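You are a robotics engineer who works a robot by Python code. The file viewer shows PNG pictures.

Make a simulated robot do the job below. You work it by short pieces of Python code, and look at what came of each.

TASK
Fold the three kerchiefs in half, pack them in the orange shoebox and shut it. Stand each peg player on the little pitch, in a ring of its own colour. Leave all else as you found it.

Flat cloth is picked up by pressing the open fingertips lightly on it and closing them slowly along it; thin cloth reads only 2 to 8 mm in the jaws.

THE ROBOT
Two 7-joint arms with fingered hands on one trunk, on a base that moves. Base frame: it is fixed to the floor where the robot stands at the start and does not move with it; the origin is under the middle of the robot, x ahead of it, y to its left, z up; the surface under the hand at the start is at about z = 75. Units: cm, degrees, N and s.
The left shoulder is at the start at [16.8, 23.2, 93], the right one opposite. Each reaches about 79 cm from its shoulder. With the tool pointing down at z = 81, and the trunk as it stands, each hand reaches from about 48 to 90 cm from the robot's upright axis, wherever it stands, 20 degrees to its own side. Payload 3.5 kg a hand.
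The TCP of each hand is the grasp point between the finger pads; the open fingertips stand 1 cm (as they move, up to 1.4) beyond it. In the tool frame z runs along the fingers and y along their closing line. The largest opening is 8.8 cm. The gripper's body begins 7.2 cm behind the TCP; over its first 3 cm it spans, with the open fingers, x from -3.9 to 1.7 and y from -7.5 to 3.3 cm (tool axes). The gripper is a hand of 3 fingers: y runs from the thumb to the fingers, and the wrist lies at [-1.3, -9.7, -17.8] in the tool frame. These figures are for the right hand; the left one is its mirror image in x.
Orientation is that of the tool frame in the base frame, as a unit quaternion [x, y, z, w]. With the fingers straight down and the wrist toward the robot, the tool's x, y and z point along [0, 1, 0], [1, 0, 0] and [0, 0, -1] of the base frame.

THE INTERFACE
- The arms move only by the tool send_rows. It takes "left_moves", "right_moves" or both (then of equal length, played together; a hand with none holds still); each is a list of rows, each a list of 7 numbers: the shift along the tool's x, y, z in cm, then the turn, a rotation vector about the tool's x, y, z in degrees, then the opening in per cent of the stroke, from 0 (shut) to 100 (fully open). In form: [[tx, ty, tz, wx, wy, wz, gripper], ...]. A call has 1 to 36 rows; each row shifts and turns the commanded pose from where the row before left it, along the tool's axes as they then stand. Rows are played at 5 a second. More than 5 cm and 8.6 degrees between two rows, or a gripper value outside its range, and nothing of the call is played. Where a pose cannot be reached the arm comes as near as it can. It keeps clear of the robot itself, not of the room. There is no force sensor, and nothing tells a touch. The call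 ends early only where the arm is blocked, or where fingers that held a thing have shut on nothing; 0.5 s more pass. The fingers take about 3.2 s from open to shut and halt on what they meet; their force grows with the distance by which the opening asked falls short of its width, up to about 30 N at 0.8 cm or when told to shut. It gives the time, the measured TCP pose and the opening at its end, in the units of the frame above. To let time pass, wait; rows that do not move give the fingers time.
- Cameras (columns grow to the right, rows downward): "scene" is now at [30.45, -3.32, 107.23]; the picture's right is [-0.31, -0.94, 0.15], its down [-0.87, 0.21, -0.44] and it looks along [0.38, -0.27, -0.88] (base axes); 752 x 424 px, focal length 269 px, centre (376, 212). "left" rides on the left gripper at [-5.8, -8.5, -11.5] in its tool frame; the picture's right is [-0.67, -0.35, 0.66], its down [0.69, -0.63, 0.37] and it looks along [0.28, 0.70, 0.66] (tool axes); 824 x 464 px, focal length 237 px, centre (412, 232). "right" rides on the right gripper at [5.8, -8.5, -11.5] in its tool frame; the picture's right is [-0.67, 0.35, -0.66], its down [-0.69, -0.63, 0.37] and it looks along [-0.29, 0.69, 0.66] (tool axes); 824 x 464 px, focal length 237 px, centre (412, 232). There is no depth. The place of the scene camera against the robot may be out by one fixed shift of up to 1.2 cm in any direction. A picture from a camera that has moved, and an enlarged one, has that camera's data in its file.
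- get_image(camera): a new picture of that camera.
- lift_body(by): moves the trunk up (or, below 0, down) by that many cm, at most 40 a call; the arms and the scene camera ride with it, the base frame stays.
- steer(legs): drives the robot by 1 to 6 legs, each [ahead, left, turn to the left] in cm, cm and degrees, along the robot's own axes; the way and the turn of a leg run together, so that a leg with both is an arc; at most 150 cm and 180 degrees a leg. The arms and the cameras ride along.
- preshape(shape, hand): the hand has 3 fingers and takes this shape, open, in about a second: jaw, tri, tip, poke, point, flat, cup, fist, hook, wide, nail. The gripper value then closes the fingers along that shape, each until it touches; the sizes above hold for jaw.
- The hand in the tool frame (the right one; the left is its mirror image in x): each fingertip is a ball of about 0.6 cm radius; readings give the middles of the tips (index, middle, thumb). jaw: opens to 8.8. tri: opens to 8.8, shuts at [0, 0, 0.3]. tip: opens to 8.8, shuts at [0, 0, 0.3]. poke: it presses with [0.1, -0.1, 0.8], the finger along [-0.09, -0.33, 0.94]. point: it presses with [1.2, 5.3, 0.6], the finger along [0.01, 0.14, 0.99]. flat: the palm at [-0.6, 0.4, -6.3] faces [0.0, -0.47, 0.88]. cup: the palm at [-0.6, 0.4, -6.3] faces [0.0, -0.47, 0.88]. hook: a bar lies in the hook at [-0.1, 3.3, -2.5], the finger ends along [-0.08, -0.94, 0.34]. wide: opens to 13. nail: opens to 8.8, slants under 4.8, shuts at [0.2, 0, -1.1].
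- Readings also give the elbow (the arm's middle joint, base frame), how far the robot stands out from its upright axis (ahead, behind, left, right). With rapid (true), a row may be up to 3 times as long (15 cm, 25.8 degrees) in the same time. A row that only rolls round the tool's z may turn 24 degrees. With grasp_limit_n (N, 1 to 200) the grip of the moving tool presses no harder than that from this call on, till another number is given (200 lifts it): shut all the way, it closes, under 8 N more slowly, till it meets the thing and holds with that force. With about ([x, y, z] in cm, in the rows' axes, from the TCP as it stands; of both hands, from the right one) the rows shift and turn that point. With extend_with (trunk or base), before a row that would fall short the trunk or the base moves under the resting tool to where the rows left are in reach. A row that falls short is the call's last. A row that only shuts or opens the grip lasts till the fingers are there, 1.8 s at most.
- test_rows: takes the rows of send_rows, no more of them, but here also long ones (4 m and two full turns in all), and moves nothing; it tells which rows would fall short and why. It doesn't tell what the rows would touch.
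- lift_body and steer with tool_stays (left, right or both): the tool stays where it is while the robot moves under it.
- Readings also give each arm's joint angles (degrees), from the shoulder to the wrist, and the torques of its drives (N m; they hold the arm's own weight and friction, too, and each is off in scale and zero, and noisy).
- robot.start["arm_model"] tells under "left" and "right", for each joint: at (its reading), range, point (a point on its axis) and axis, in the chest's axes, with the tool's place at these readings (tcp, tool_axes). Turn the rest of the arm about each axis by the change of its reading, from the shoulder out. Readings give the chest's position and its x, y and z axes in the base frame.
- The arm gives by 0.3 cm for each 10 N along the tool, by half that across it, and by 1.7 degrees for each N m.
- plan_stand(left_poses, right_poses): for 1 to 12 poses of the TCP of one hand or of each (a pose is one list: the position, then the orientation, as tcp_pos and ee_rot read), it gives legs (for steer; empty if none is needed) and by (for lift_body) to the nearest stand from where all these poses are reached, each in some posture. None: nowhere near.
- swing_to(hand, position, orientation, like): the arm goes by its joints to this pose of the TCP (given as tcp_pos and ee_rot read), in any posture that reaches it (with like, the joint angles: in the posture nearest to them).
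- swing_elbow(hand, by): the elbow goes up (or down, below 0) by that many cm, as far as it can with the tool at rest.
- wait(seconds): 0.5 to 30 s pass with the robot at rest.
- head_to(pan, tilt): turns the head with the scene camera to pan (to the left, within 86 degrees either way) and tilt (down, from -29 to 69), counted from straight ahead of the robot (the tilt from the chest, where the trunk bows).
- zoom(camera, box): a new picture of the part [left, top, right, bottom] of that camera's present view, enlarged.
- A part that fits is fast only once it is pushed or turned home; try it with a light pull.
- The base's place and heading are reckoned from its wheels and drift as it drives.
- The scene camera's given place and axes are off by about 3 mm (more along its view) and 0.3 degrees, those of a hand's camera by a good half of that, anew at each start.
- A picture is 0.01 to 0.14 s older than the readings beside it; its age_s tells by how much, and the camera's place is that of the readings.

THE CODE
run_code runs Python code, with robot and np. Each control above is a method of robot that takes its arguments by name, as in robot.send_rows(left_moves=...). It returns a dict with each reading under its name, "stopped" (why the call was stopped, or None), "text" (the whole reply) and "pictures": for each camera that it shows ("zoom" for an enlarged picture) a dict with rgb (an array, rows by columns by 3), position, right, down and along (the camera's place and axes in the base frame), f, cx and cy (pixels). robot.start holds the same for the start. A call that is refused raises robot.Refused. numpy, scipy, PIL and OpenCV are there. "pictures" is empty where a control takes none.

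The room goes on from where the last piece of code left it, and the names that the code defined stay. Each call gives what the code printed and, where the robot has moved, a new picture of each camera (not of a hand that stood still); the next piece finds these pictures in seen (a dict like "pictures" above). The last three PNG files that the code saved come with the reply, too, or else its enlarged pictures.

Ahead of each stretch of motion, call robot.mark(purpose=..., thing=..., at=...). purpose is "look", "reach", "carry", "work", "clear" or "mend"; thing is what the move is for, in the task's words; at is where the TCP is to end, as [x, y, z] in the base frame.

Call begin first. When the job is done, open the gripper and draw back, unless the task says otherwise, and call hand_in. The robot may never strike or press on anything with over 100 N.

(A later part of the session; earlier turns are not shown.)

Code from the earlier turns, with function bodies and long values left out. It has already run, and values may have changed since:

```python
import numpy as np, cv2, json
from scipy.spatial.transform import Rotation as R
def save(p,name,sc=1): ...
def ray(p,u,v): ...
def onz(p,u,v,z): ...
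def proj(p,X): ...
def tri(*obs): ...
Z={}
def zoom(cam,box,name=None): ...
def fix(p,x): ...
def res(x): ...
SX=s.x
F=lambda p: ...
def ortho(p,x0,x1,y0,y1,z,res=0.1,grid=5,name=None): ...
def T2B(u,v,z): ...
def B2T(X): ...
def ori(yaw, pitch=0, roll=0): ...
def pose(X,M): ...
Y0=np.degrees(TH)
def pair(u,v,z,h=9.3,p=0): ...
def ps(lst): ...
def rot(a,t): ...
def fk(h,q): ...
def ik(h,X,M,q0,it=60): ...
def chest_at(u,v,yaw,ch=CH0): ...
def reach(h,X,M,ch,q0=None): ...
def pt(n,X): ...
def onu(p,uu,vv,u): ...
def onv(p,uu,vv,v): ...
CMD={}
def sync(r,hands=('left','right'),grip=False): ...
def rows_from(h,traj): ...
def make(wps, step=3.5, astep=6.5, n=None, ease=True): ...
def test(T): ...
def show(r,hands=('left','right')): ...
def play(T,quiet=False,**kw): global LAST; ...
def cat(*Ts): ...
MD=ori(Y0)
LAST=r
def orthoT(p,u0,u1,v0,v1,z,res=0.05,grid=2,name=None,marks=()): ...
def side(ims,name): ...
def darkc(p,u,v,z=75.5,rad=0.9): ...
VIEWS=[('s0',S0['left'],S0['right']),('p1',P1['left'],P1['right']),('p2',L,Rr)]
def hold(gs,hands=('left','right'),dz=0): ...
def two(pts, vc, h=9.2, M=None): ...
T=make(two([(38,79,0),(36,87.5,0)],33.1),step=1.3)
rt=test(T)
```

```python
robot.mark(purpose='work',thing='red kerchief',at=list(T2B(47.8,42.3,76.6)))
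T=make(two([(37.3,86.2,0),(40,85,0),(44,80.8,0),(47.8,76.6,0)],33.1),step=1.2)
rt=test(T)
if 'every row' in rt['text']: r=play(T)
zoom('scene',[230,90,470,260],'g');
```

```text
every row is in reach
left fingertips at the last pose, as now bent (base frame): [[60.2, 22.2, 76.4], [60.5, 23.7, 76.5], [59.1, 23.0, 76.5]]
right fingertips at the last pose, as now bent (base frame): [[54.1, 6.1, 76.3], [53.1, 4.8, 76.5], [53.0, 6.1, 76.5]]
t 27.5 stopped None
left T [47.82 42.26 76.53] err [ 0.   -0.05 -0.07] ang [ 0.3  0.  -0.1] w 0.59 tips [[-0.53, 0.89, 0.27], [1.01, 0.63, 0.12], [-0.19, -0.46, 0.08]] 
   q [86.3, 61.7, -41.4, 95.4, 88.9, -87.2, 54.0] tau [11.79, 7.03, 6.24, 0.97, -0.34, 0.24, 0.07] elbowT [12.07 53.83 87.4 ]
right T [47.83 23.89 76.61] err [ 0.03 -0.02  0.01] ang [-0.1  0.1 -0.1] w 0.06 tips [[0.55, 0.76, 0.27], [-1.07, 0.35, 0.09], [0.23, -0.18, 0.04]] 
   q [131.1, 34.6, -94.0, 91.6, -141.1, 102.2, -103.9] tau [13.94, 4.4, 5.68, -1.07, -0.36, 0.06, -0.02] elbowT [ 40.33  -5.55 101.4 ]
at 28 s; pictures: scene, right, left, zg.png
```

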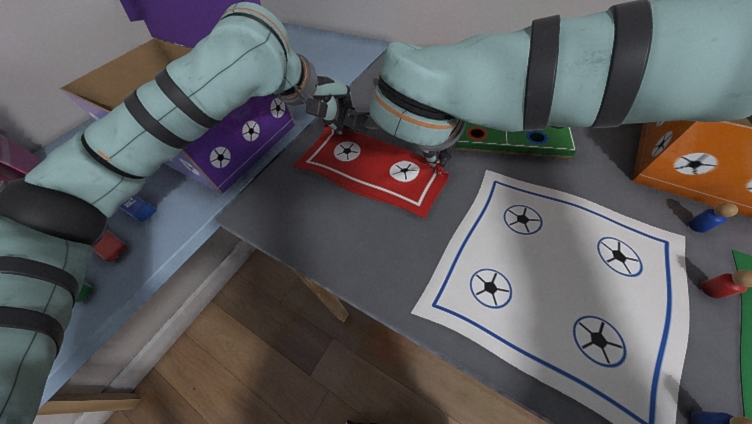

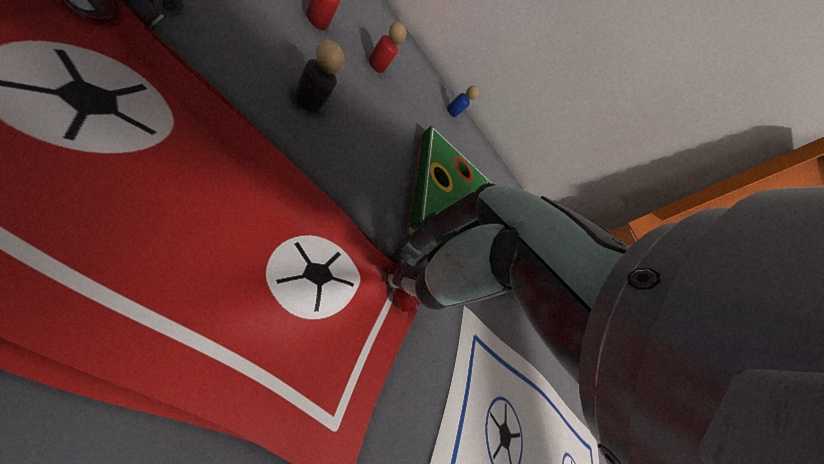

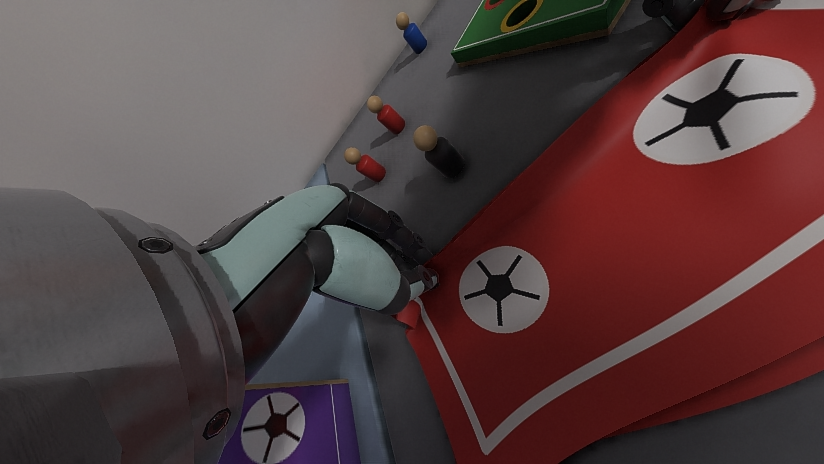

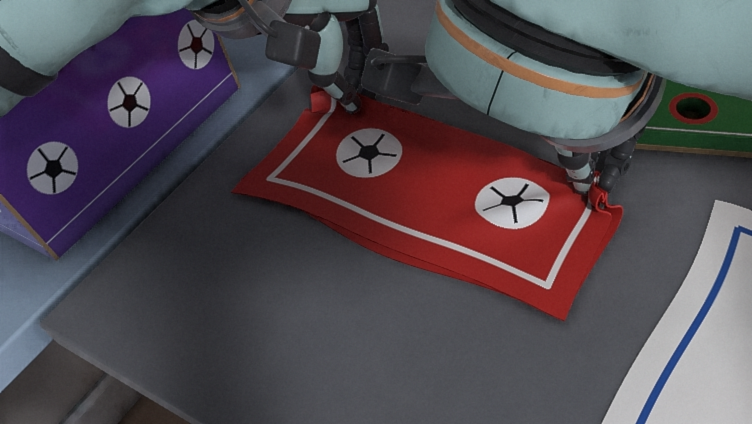

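```python
robot.mark(purpose='clear',thing='red kerchief',at=list(T2B(47.5,42.3,83)))
T=cat(make(two([(48.5,76.7,26)],33.1),n=5,ease=False),make(two([(48.7,78.5,34),(47.5,83,50)],33.1),step=1.6))
r=play(T)
zoom('scene',[230,90,470,260],'g');
side([orthoT(seen['left'],30,56,17,50,75.4),orthoT(seen['right'],30,56,17,50,75.4)],'o.png')
```

```text
t 30.9 stopped None
left T [47.5  42.23 82.95] err [-0.03 -0.06 -0.05] ang [ 0.3  0.  -0.1] w 4.2 tips [[-0.48, 2.8, 0.33], [0.87, 2.77, 0.25], [0.04, -2.82, 0.25]] 
   q [94.0, 63.5, -40.9, 94.2, 97.4, -94.6, 56.3] tau [12.76, 5.78, 6.06, 0.1, -0.09, 0.22, 0.03] elbowT [12.71 53.85 90.8 ]
right T [47.53 23.91 83.01] err [0.03 0.   0.01] ang [-0.1 -0.1 -0.1] w 4.19 tips [[0.47, 2.78, 0.37], [-1.06, 2.83, 0.42], [-0.08, -2.88, 0.18]] 
   q [138.2, 36.4, -92.7, 90.1, -135.7, 105.4, -109.8] tau [14.29, 4.15, 5.87, -1.54, -0.31, -0.04, -0.04] elbowT [ 39.11  -6.   105.2 ]
at 31 s; pictures: scene, right, left, zg.png, o.png
```

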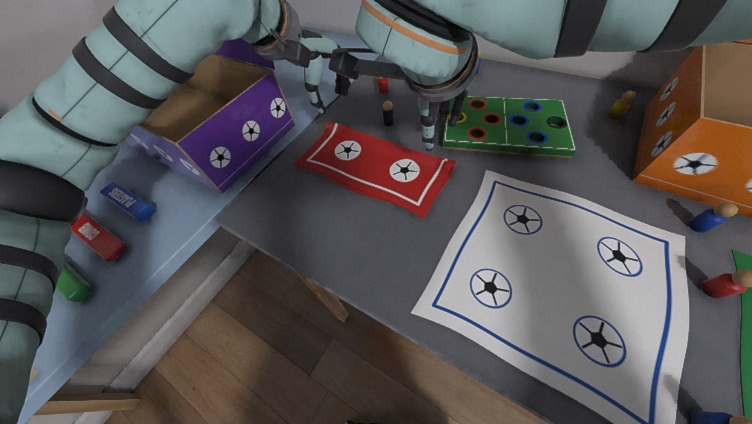

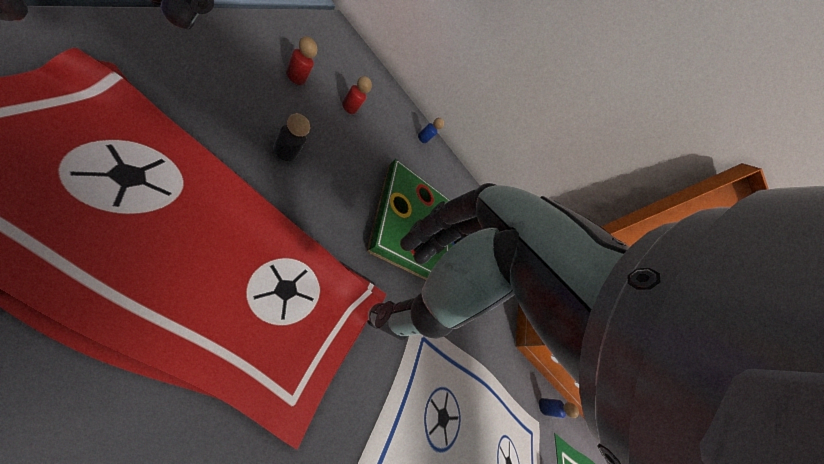

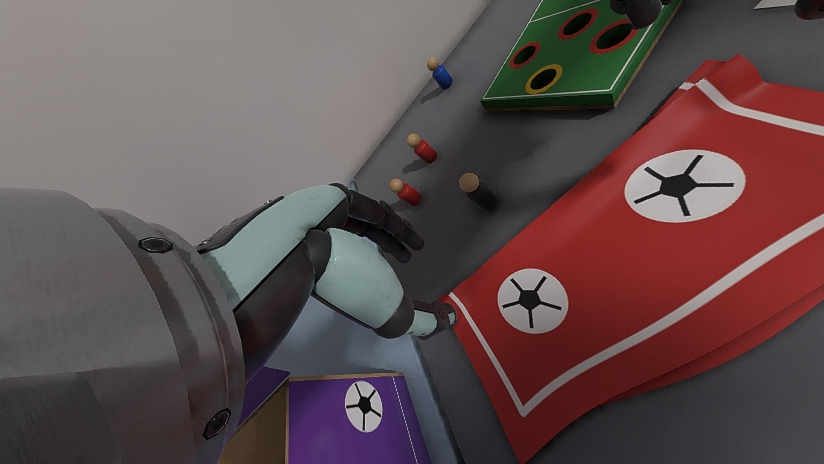

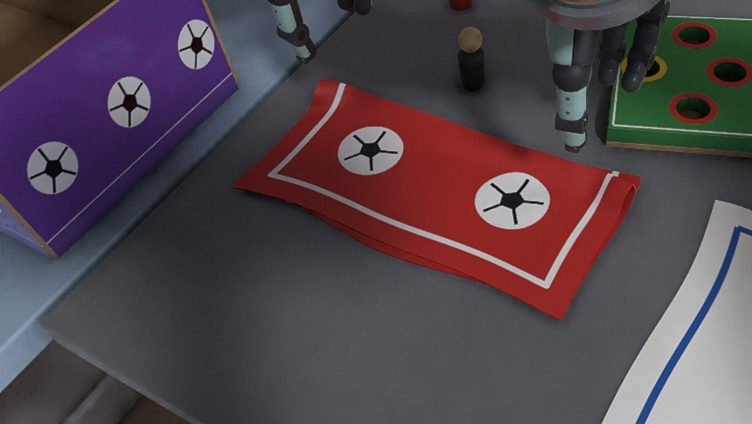

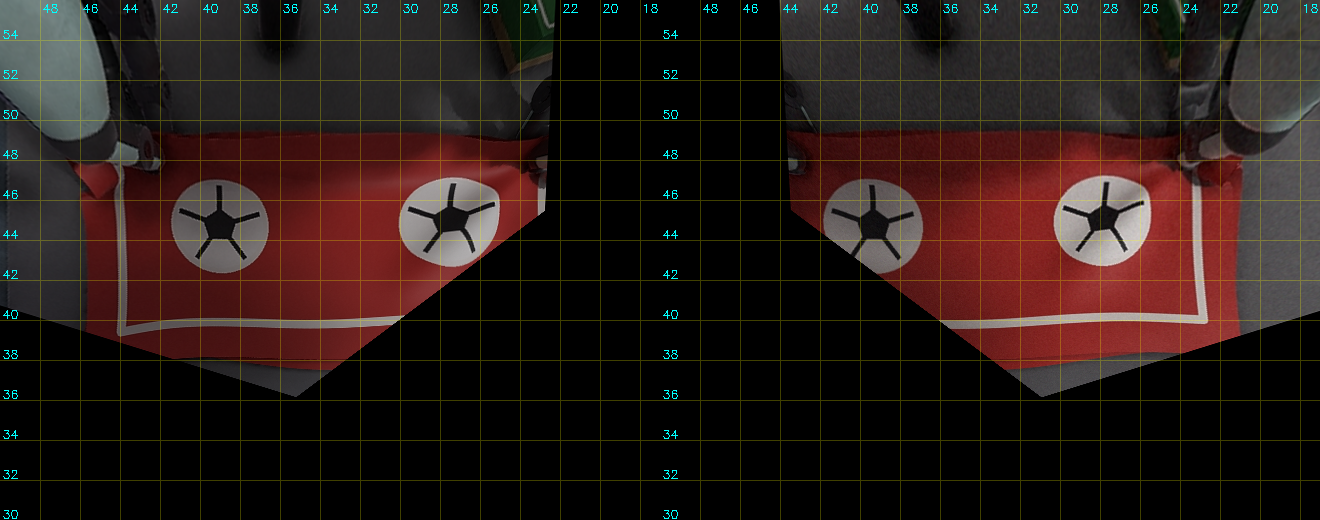

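```python
def basepose(): 
    x,y,h=LAST['robot x, y, heading'];return np.array([x,y,0.]),h
def rel(a,l,z):
    b,h=basepose();return b+R.from_euler('z',h,degrees=True).apply([a,l,z])
def leg_to(u,v,hd):
    b,h=basepose();d=R.from_euler('z',-h,degrees=True).apply(T2B(u,v,0)-b);return d[:2],hd-h
def arc_leg(u,v,hd):
    # constant-twist leg that ends at the wanted place
    d,t=leg_to(u,v,hd);a=np.radians(t)
    if abs(a)<1e-3: return [float(d[0]),float(d[1]),float(t)]
    A=np.array([[np.sin(a),-(1-np.cos(a))],[1-np.cos(a),np.sin(a)]])/a
    w=np.linalg.solve(A,d);return [float(w[0]),float(w[1]),float(t)]
def drive(leg,**kw):
    global LAST
    r=robot.steer(legs=[leg],**kw);LAST=r;sync(r);b,h=basepose();print('base',B2T(b),h,'stopped',r['stopped']);show(r);return r
b,h=basepose()
robot.mark(purpose='reach',thing='white kerchief',at=list(T2B(38.4,13.2,84.5)))
T=make({'left':[(rel(54.4,24.2,84.5),ori(h),60)],'right':[(rel(54.4,5.8,84.5),ori(h),60)]},step=2.5,astep=4)
rt=test(T);print(arc_leg(-16,-11,Y0))
if 'every row' in rt['text']:
    play(T,quiet=True);robot.head_to(pan=0,tilt=30);drive(arc_leg(-16,-11,Y0))
```

```text
every row is in reach
left fingertips at the last pose, as now bent (base frame): [[47.0, 28.2, 84.2], [47.0, 29.6, 84.2], [41.4, 28.7, 84.2]]
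right fingertips at the last pose, as now bent (base frame): [[47.1, 10.8, 84.1], [47.1, 9.3, 84.1], [41.5, 10.2, 84.3]]
[-7.040628191723156, -10.524586394980808, -20.5]
base [-16.37 -10.76   0.  ] -20.6 stopped None
t 36.2 stopped None
left T [38.16 13.31 84.46] err [0. 0. 0.] ang [0. 0. 0.] w 5.18 tips [[-0.52, 3.19, 0.26], [0.91, 3.22, 0.24], [-0.03, -3.37, 0.29]] 
   q [89.3, 91.4, -39.0, 131.5, 106.6, -101.5, 96.6] tau [6.97, 4.95, 5.24, -1.91, -0.39, 0.15, 0.03] elbowT [14.36 39.   96.9 ]
right T [38.18 -5.09 84.54] err [0. 0. 0.] ang [0. 0. 0.] w 5.22 tips [[0.51, 3.15, 0.4], [-1.04, 3.18, 0.44], [-0.03, -3.27, 0.31]] 
   q [139.7, 37.6, -86.0, 105.9, -135.0, 102.5, -111.9] tau [12.16, 2.99, 5.81, -1.83, -0.33, -0.14, -0.06] elbowT [ 27.84 -34.91 106.5 ]
at 36 s; pictures: scene, right, left
```

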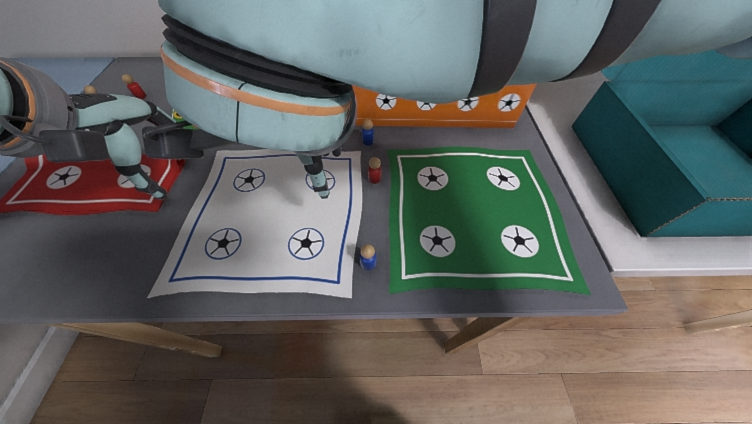

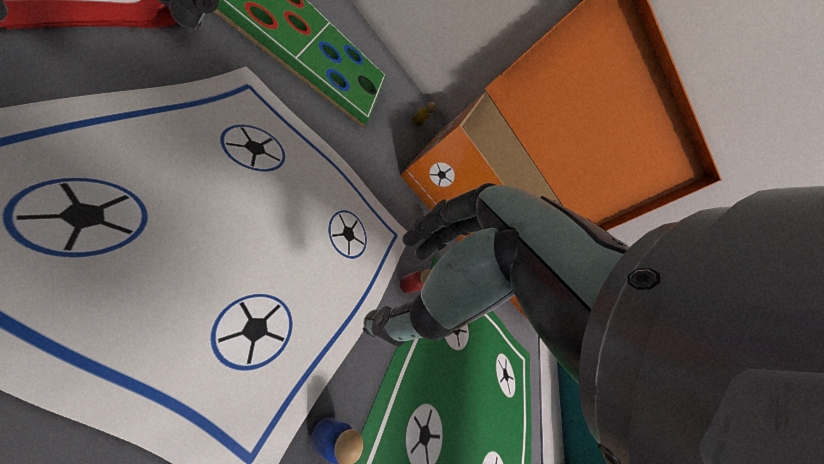

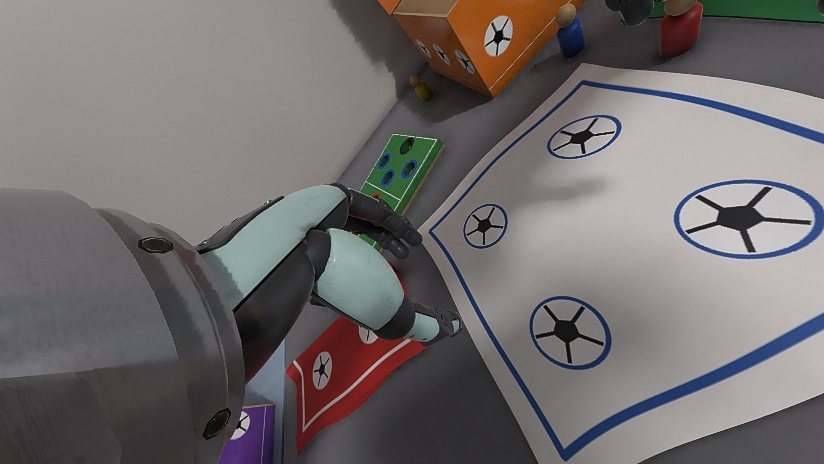

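```python
def F(p):
    h=LAST['robot x, y, heading'][2];Rz=R.from_euler('z',h,degrees=True)
    return fix(p,np.r_[Rz.apply(SX[:3]),Rz.apply(SX[3:])])
VIEWS.append(('p4',seen['left'],seen['right']))
zs=zoom('scene',[130,100,650,330]);
orthoT(F(zs),22,60,-52,20,75.3,res=0.06,name='o1.png')
side([orthoT(seen['left'],22,56,-14,19,75.3),orthoT(seen['right'],22,56,-14,19,75.3)],'o.png')
```

```text
at 36 s; pictures: o1.png, o.png
```

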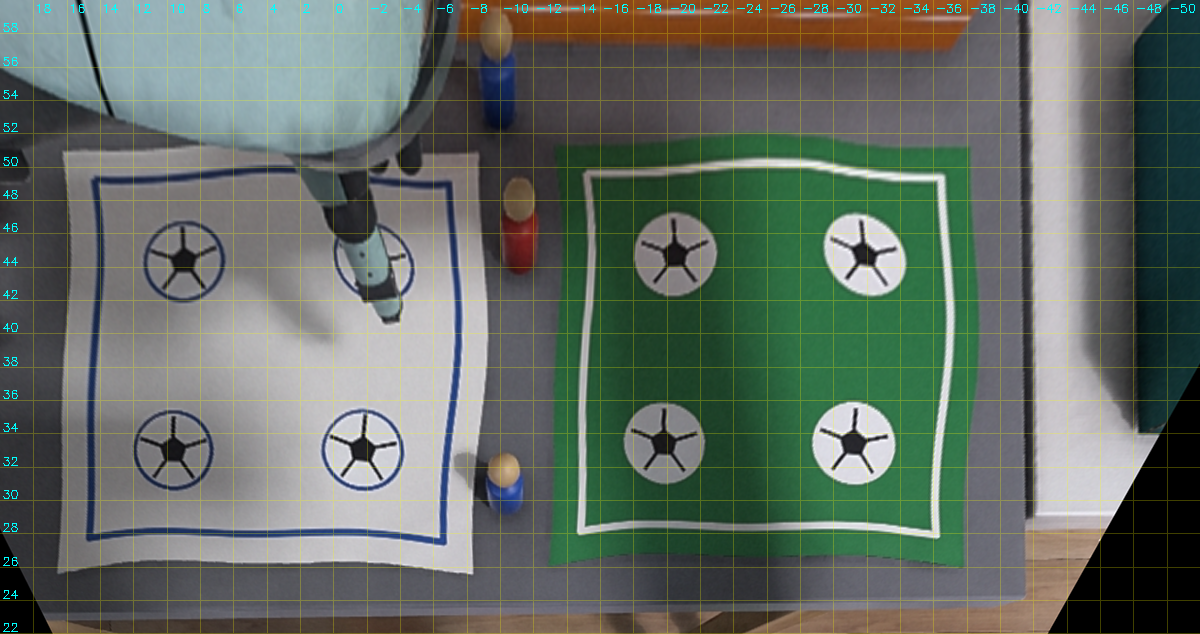

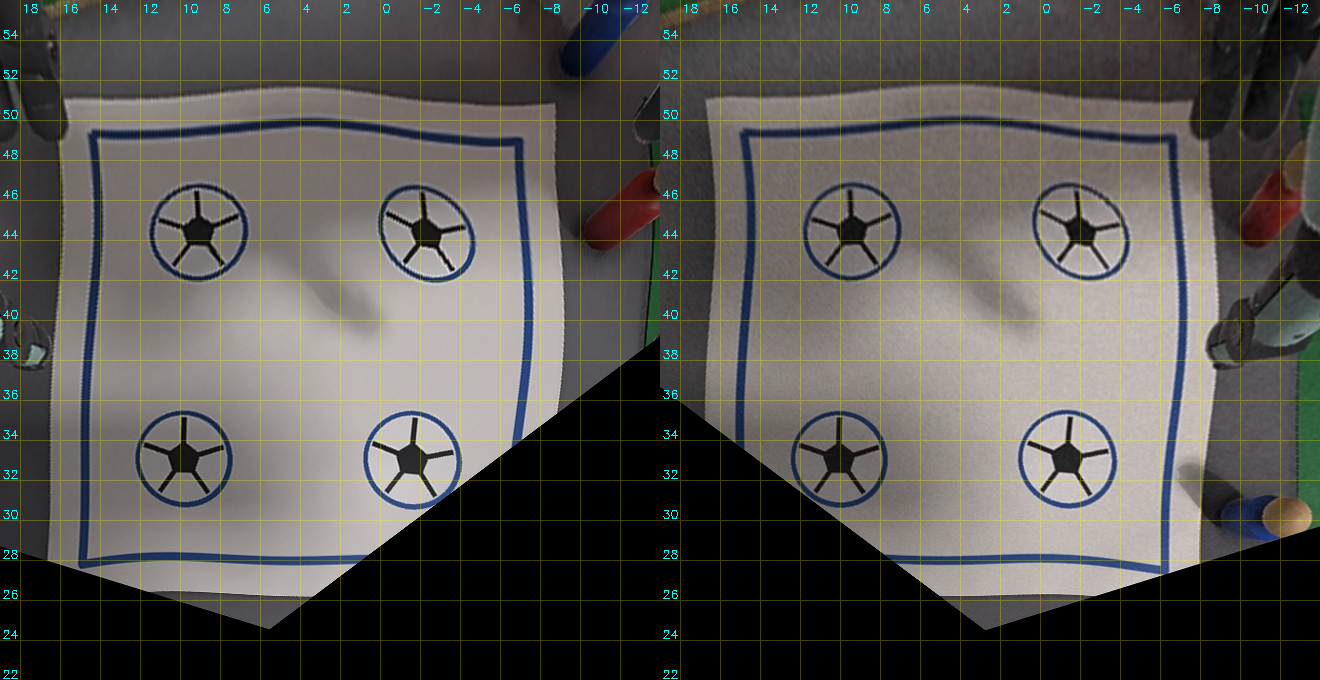

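```python
def pinch(u,vc,h=9.2,g=60,zl=75.8,zr=75.85,via=None):
    T=make(two((via or [])+[(u,76.9,g)],vc,h),step=2.5 if via else 1.8)
    rt=test(T);assert 'every row' in rt['text']
    r=play(T,quiet=True);sync(r)
    T=make({'left':[(T2B(u,vc+h,zl),MD,g)],'right':[(T2B(u,vc-h,zr),MD,g)]},n=3,ease=False)
    return play(T)
robot.mark(purpose='reach',thing='white kerchief',at=list(T2B(38.6,13.0,75.9)))
r=pinch(38.6,3.8)
ok=all(0.08<r[h+'_tcp_pos'][2]-CMD[h][0][2]<0.45 for h in('left','right'))
if ok:
    robot.mark(purpose='work',thing='white kerchief',at=list(T2B(38.6,13.0,75.9)))
    r=play(hold(list(range(55,-1,-5))+[0],dz=0.05))
    side([orthoT(robot.get_image(camera=c)['pictures'][c],22,56,-14,19,75.3) for c in('left','right')],'o.png')
```

```text
every row is in reach
left fingertips at the last pose, as now bent (base frame): [[43.6, -2.8, 76.6], [44.1, -1.4, 76.6], [37.7, 0.0, 76.6]]
right fingertips at the last pose, as now bent (base frame): [[37.5, -19.1, 76.5], [37.0, -20.5, 76.5], [31.2, -17.3, 76.6]]
t 39.3 stopped None
left T [38.57 13.01 76.02] err [-0.02  0.02  0.22] ang [-0.3 -0.  -0.1] w 5.19 tips [[-0.52, 3.19, 0.26], [0.91, 3.22, 0.24], [-0.03, -3.37, 0.29]] 
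   q [76.5, 87.9, -42.5, 134.1, 87.5, -92.2, 97.8] tau [5.95, 5.26, 3.67, -0.39, 0.31, 0.22, 0.05] elbowT [14.54 39.39 93.1 ]
right T [38.62 -5.41 76.12] err [ 0.02 -0.01  0.27] ang [-0.  -0.2  0.1] w 5.28 tips [[0.51, 3.15, 0.4], [-0.92, 3.22, 0.28], [-0.03, -3.27, 0.31]] 
   q [131.6, 34.9, -91.8, 108.5, -143.6, 97.3, -102.8] tau [11.11, 2.34, 4.13, -0.15, 0.21, 0.17, 0.0] elbowT [ 29.56 -34.38 102.  ]
t 45.7 stopped None
left T [38.62 13.01 76.05] err [ 0.02 -0.    0.2 ] ang [-0.4 -0.  -0.1] w 0.64 tips [[-0.36, 1.04, 0.33], [0.79, 0.68, 0.2], [-0.11, -0.35, -0.01]] 
   q [76.6, 88.0, -42.4, 134.1, 87.6, -92.1, 97.8] tau [5.61, 6.67, 3.81, -0.36, 0.03, -0.02, 0.03] elbowT [14.54 39.39 93.1 ]
right T [38.65 -5.38 76.05] err [0.05 0.01 0.15] ang [-0.1  0.1  0.1] w 0.0 tips [[0.46, -0.06, 0.36], [-0.83, 0.01, 0.39], [-0.22, 0.22, 0.2]] 
   q [131.6, 34.8, -91.7, 108.4, -143.4, 97.3, -103.0] tau [11.53, 2.6, 4.39, -0.09, 0.21, 0.3, -0.06] elbowT [ 29.56 -34.38 101.9 ]
at 46 s; pictures: scene, right, left, o.png
```

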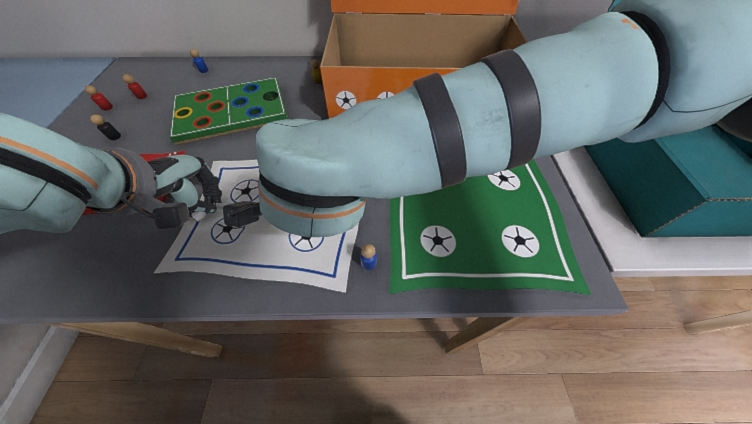

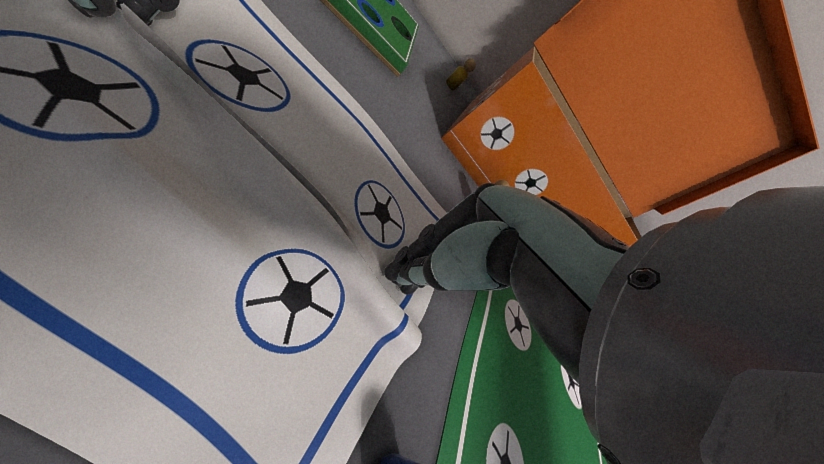

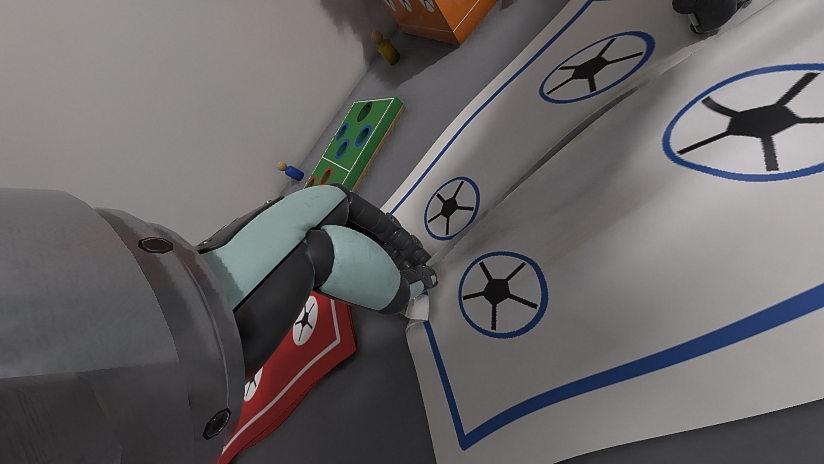

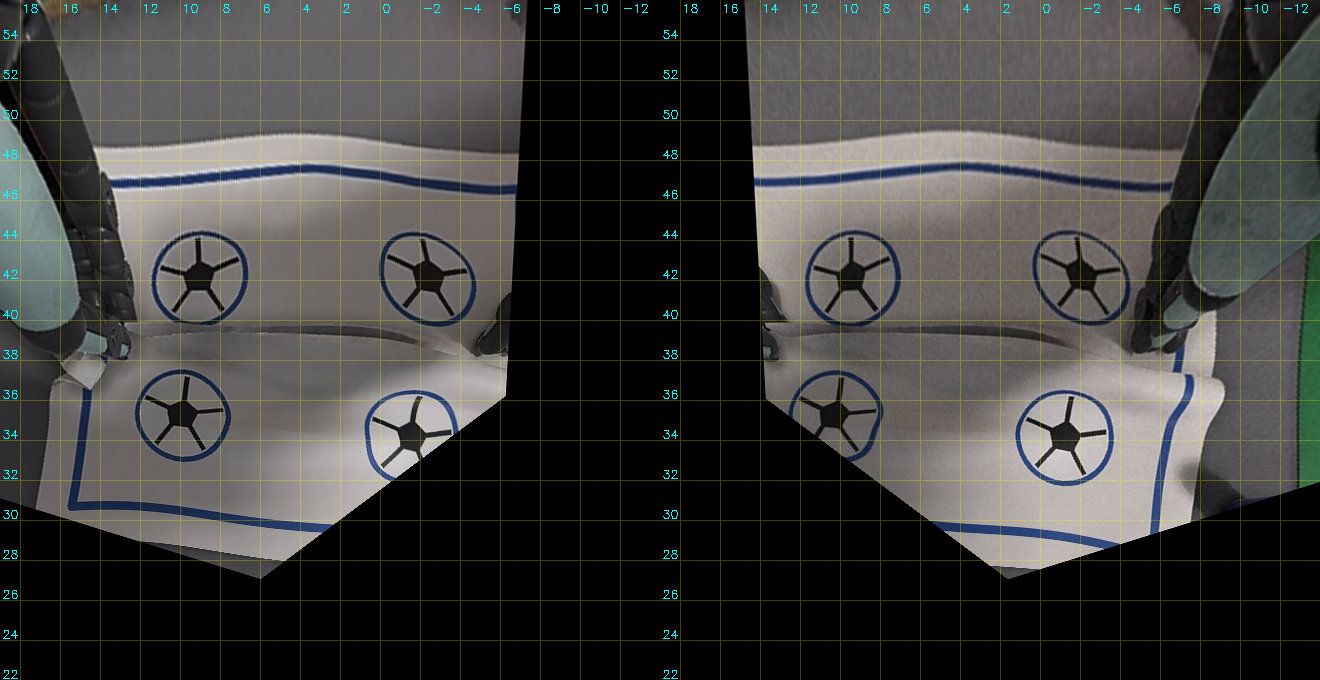

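```python
robot.mark(purpose='mend',thing='white kerchief',at=list(T2B(38.0,-5.4,77.8)))
T=make({'right':[(T2B(38.6,-5.4,77.3),MD,12),(T2B(38.0,-5.4,77.8),MD,50)]},step=0.8)
r=play(T)
def look(u0,u1,v0,v1,z,cams=('left','right'),res=0.05,name='o.png'):
    P={c:robot.get_image(camera=c)['pictures'][c] for c in cams}
    side([orthoT(F(P[c]) if c=='scene' else P[c],u0,u1,v0,v1,z,res=res) for c in cams],name);return P
look(22,56,-14,19,75.3);zoom('right',[230,170,510,400],'gr');
```

```text
t 48.2 stopped None
right T [38.05 -5.46 77.83] err [ 0.02 -0.07  0.03] ang [-0.1  0.1  0.1] w 4.26 tips [[0.59, 2.8, 0.46], [-0.9, 2.76, 0.32], [0.08, -2.84, 0.26]] 
   q [133.8, 35.7, -90.7, 109.4, -141.4, 98.5, -103.8] tau [12.71, 3.67, 6.07, -1.11, -0.34, -0.03, 0.0] elbowT [ 29.22 -34.61 103.2 ]
at 48 s; pictures: scene, right, o.png, zgr.png
```

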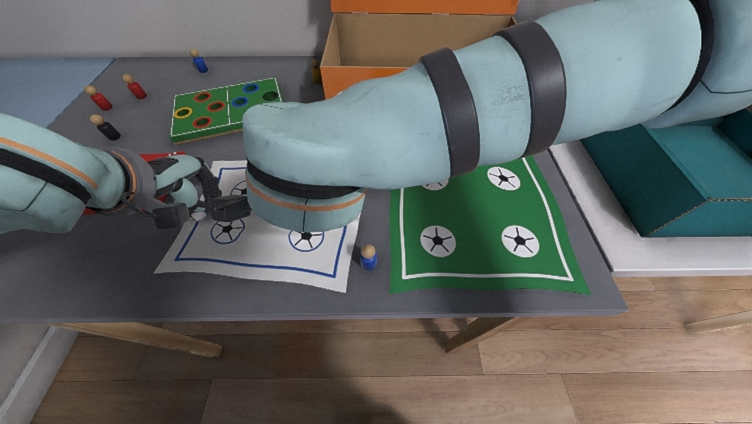

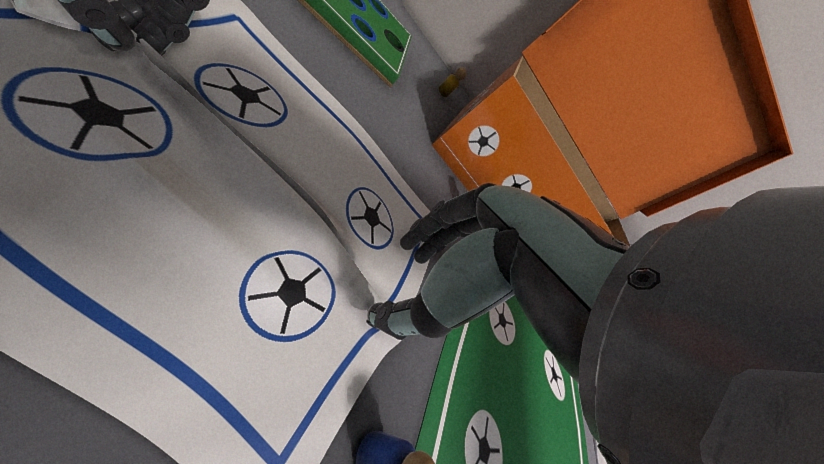

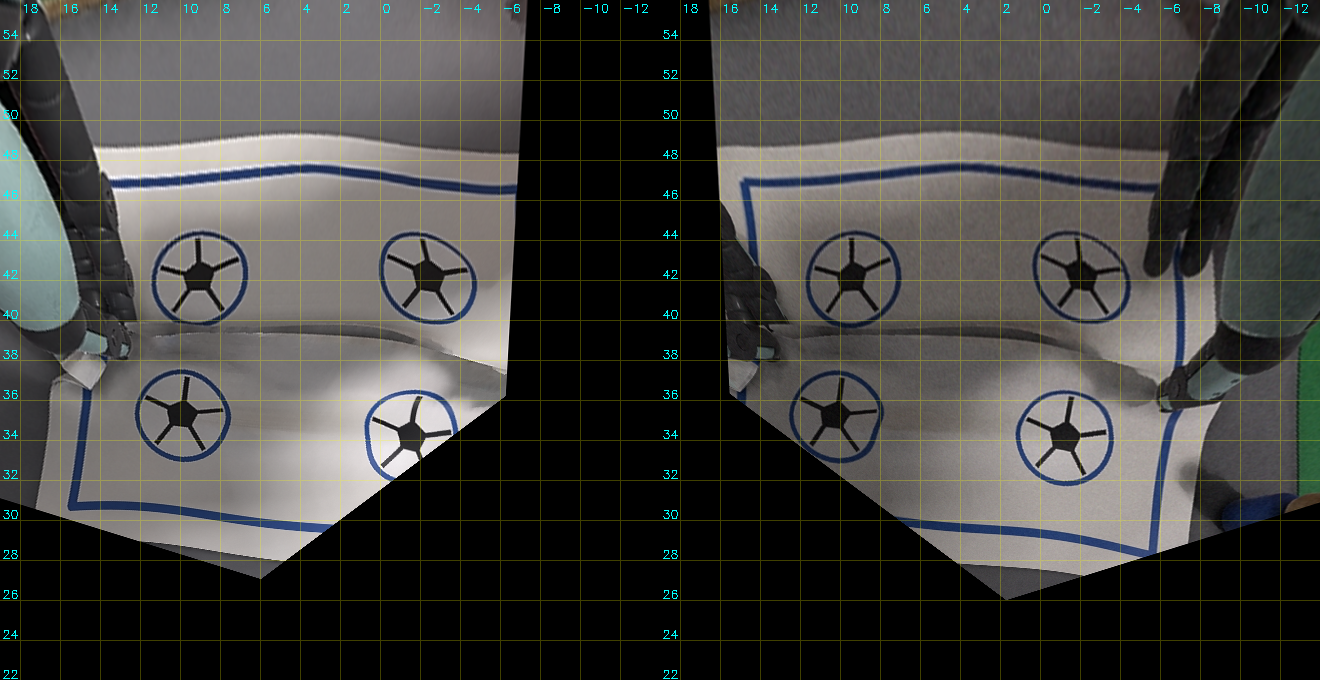

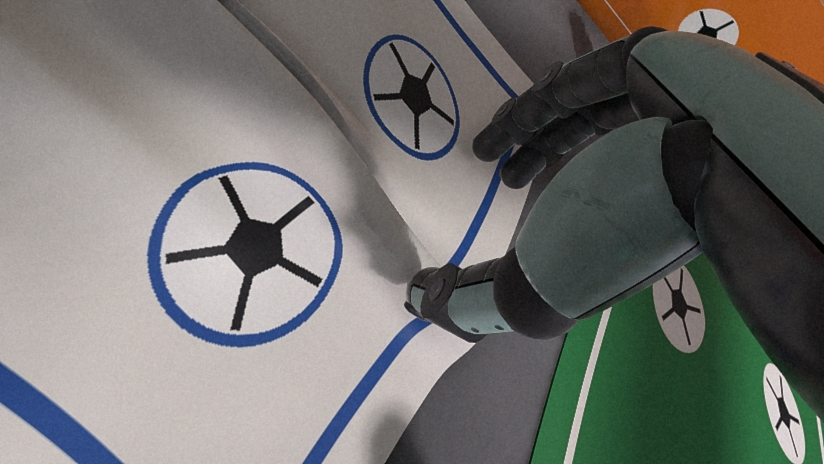

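```python
robot.mark(purpose='mend',thing='white kerchief',at=list(T2B(37.8,-5.4,75.9)))
T=make({'right':[(T2B(37.8,-5.4,75.8),ori(Y0,2.5),46)]},step=0.8)
r=play(T)
r=play(hold(list(range(41,0,-5))+[0,0],hands=('right',)),grasp_limit_n=15)
look(22,56,-14,19,75.3);zoom('right',[230,170,510,400],'gr');
```

```text
t 49.4 stopped None
right T [37.82 -5.46 76.19] err [ 0.   -0.06  0.39] ang [0.2 0.1 0.1] w 4.13 tips [[0.46, 2.74, 0.32], [-0.93, 2.54, 0.29], [0.0, -2.67, 0.18]] 
   q [132.7, 34.7, -92.9, 111.4, -145.9, 98.4, -99.6] tau [9.12, 1.85, 3.39, -0.31, 0.3, 0.05, -0.14] elbowT [ 29.4  -34.23 102.5 ]
t 54.0 stopped None
right T [37.83 -5.49 76.09] err [ 0.   -0.09  0.29] ang [ 0.1 -0.1  0.1] w 0.49 tips [[0.62, 0.53, 0.33], [-0.86, 0.64, 0.2], [0.27, -0.5, 0.09]] 
   q [132.8, 34.6, -93.0, 111.6, -146.2, 98.4, -99.3] tau [10.0, 1.98, 4.01, -0.17, 0.39, -0.05, -0.07] elbowT [ 29.49 -34.19 102.5 ]
at 54 s; pictures: scene, right, o.png, zgr.png
```

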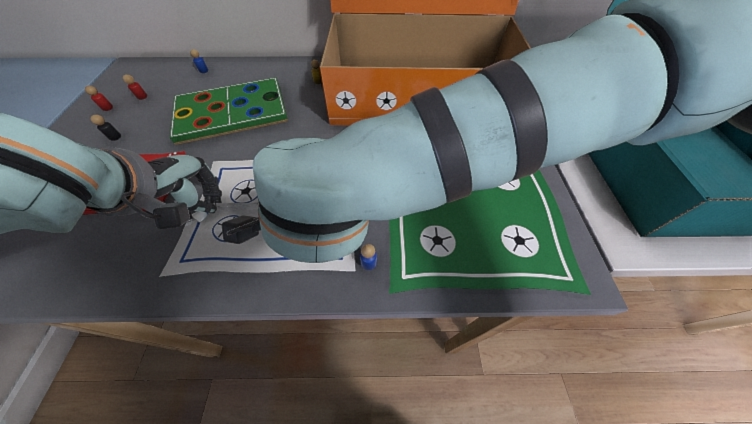

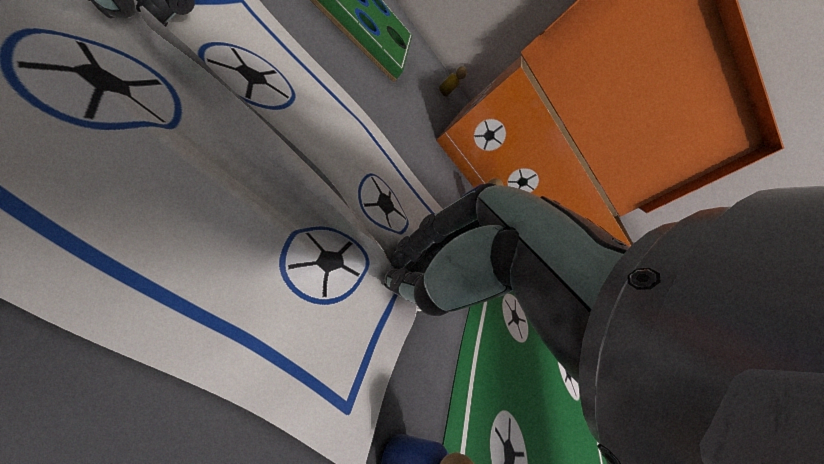

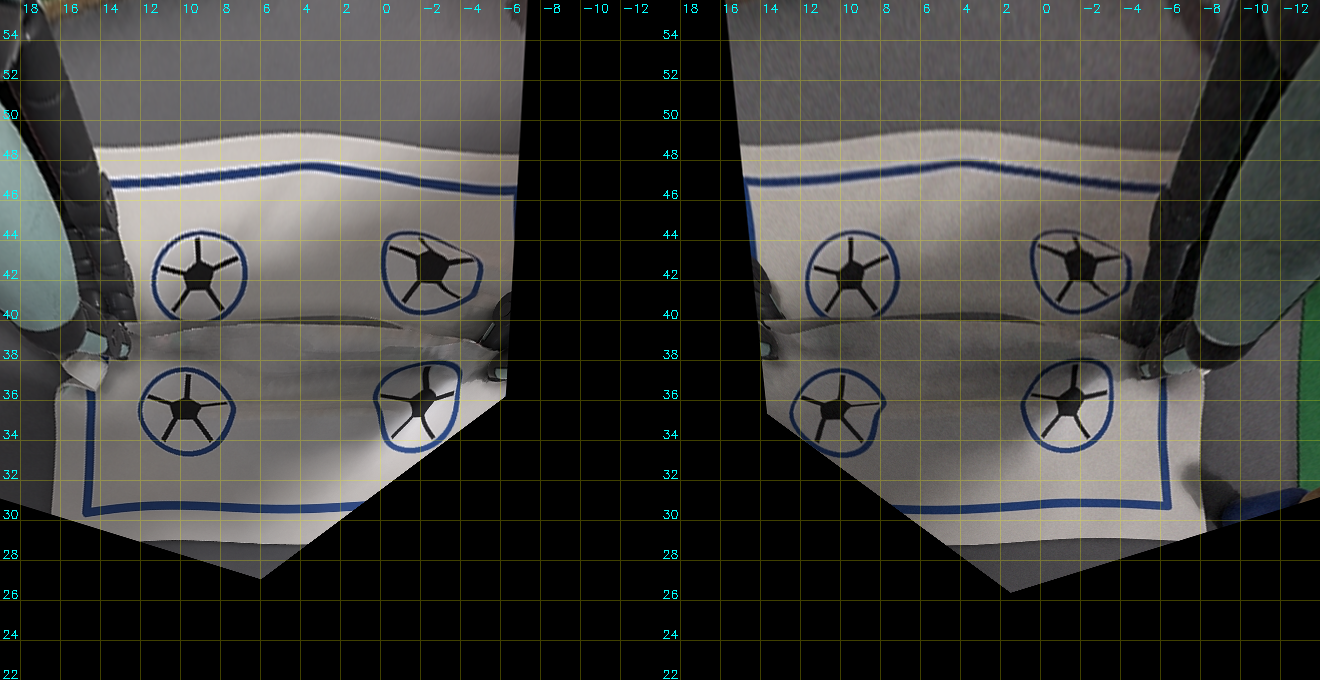

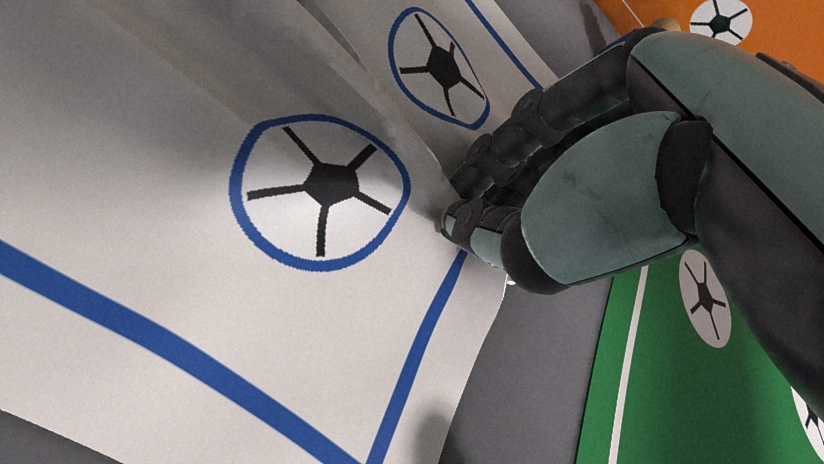

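```python
robot.mark(purpose='work',thing='white kerchief',at=list(T2B(38,14.5,88)))
T=make({'left':[(T2B(38.5,13.3,79),MD,0),(T2B(38,14.5,88),MD,0)],'right':[(T2B(37.9,-5.1,79),ori(Y0,2),0),(T2B(38,-3.9,88),MD,0)]},step=1.3)
rt=test(T)
if 'every row' in rt['text']: r=play(T)
zoom('scene',[130,140,400,310],'g');zoom('right',[200,170,510,440],'gr');
```

```text
every row is in reach
left fingertips at the last pose, as now bent (base frame): [[41.5, -0.3, 87.7], [41.6, 0.9, 87.8], [40.4, 0.4, 88.0]]
right fingertips at the last pose, as now bent (base frame): [[35.0, -16.6, 87.7], [34.4, -18.0, 87.8], [33.9, -16.6, 87.9]]
t 57.4 stopped None
left T [37.99 14.6  87.99] err [ 0.02  0.09 -0.01] ang [-0.3  0.1 -0.1] w 0.55 tips [[-0.36, 1.04, 0.33], [0.79, 0.68, 0.2], [-0.1, -0.27, -0.01]] 
   q [92.7, 94.3, -36.8, 128.6, 113.5, -103.1, 93.3] tau [7.55, 4.61, 5.01, -2.15, -0.24, 0.04, 0.05] elbowT [13.18 39.31 98.4 ]
right T [38.07 -3.97 88.06] err [ 0.04 -0.09  0.06] ang [-0.2 -0.3  0.1] w 0.0 tips [[0.69, 0.31, 0.3], [-0.93, 0.33, 0.22], [0.1, -0.39, 0.16]] 
   q [144.0, 36.8, -85.0, 102.1, -131.3, 103.7, -115.4] tau [12.28, 4.41, 5.77, -1.79, -0.39, -0.1, 0.01] elbowT [ 26.77 -34.03 108.6 ]
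at 59 s; pictures: scene, right, left, zg.png, zgr.png
```

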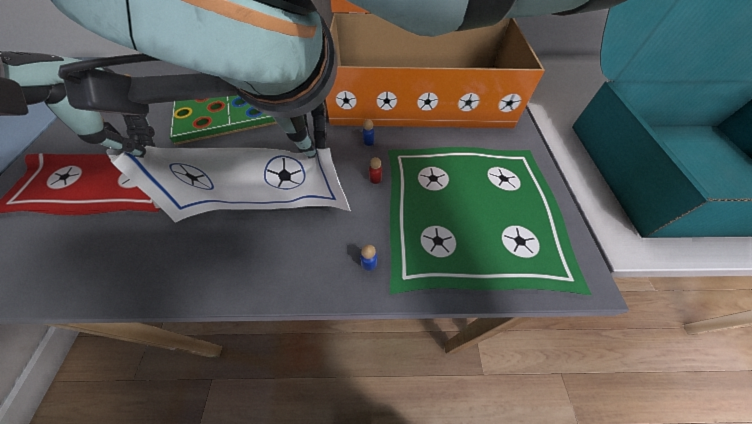

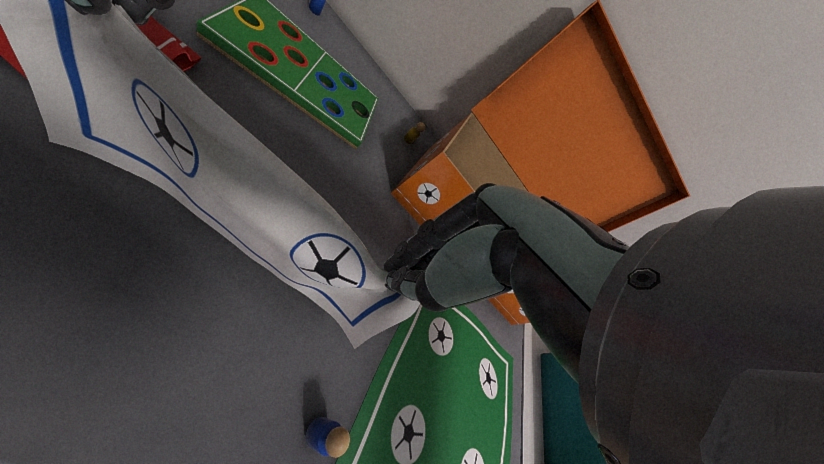

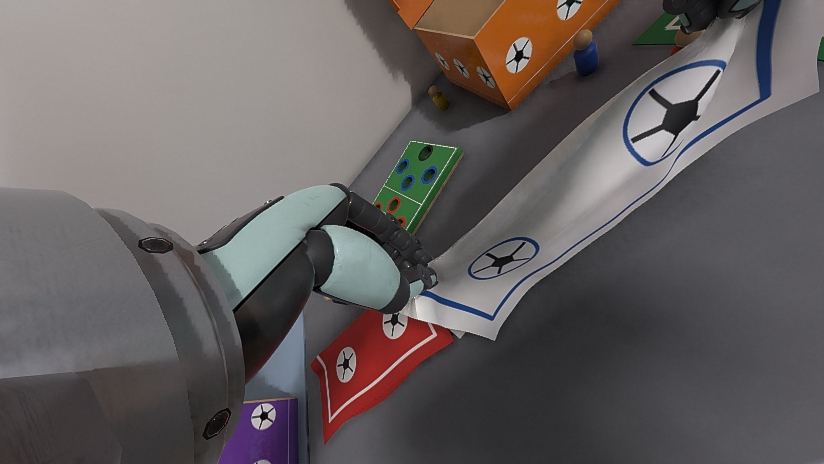

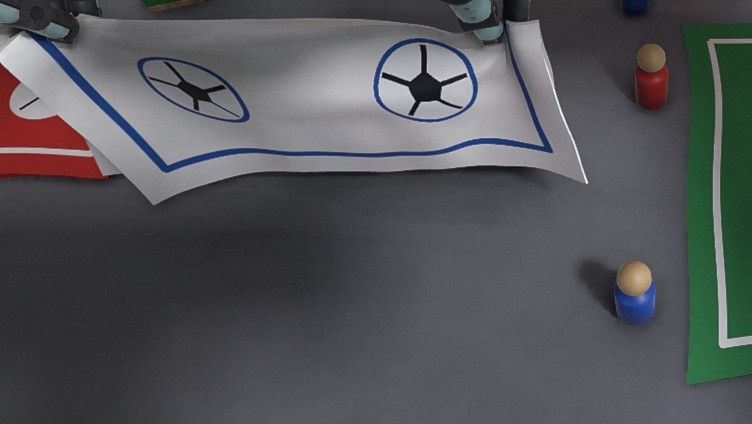

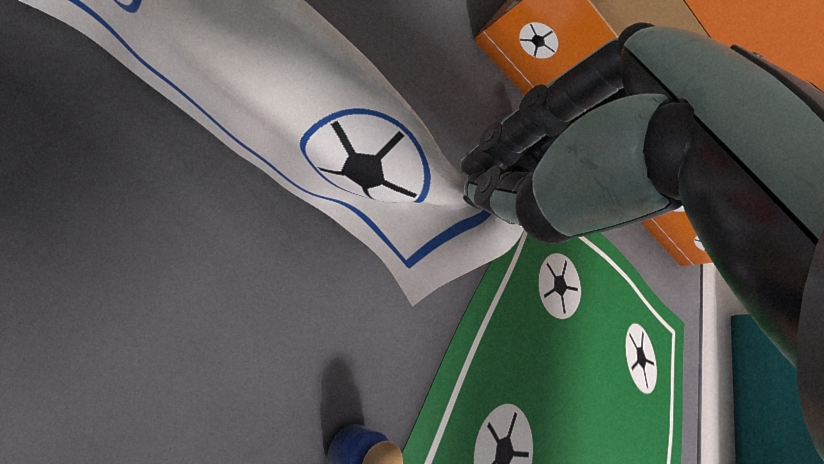

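```python
sc=F(seen['scene']);L=seen['left'];Rr=seen['right']
pt('nearR',tri((sc,351,210),(Rr,355,348),(L,818,93)))
pt('nearL',tri((sc,176,222),(L,494,340),(Rr,50,141)))
pt('farL',tri((F(Z['g']),108,175),(L,460,337)))
pt('nearMid',tri((F(Z['g']),350,171),(L,655,200)))
```

```text
nearR [35.76 -7.81 79.18] [0.22, 0.21, 0.18]
nearL [35.71 16.78 76.51] [0.2, 0.06, 0.25]
farL [37.58 19.6  76.82] [0.12, 0.12]
nearMid [34.32  2.62 83.  ] [0.65, 0.65]
at 59 s; pictures: none, as the robot has not moved
```

```python
robot.mark(purpose='work',thing='white kerchief',at=list(T2B(49,14.5,76.6)))
T=make({'left':[(T2B(u,14.5,z),MD,0) for u,z in((39,86.3),(41.7,84),(45.3,80.3),(49,76.6))],'right':[(T2B(u,-3.9,z),MD,0) for u,z in((38.8,86),(41.2,83.5),(44.6,80),(48,76.6))]},step=1.2)
rt=test(T)
if 'every row' in rt['text']: r=play(T)
zoom('scene',[130,120,400,290],'g');look(30,56,-14,22,75.5,res=0.06);
```

```text
every row is in reach
left fingertips at the last pose, as now bent (base frame): [[51.8, -4.1, 76.3], [51.9, -2.9, 76.4], [50.8, -3.4, 76.6]]
right fingertips at the last pose, as now bent (base frame): [[44.2, -19.8, 76.3], [43.6, -21.3, 76.4], [43.3, -20.2, 76.4]]
t 62.3 stopped None
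left T [49.01 14.48 76.59] err [ 0.   -0.02 -0.01] ang [-0.3  0.1 -0.1] w 0.55 tips [[-0.36, 1.04, 0.33], [0.79, 0.68, 0.2], [-0.1, -0.27, -0.01]] 
   q [81.5, 75.9, -42.8, 109.7, 86.7, -91.0, 80.5] tau [9.66, 7.35, 6.07, 0.15, -0.33, 0.16, 0.08] elbowT [19.19 36.31 90.2 ]
right T [48.07 -3.94 76.66] err [ 0.05 -0.06  0.06] ang [ 0.3 -0.2  0.2] w 0.0 tips [[0.69, 0.31, 0.3], [-0.93, 0.33, 0.22], [0.1, -0.39, 0.16]] 
   q [128.3, 30.7, -90.1, 85.8, -139.3, 88.5, -116.8] tau [14.29, 3.84, 6.07, -0.8, -0.4, -0.11, 0.03] elbowT [ 30.11 -32.68  99.8 ]
at 62 s; pictures: scene, right, left, zg.png, o.png
```

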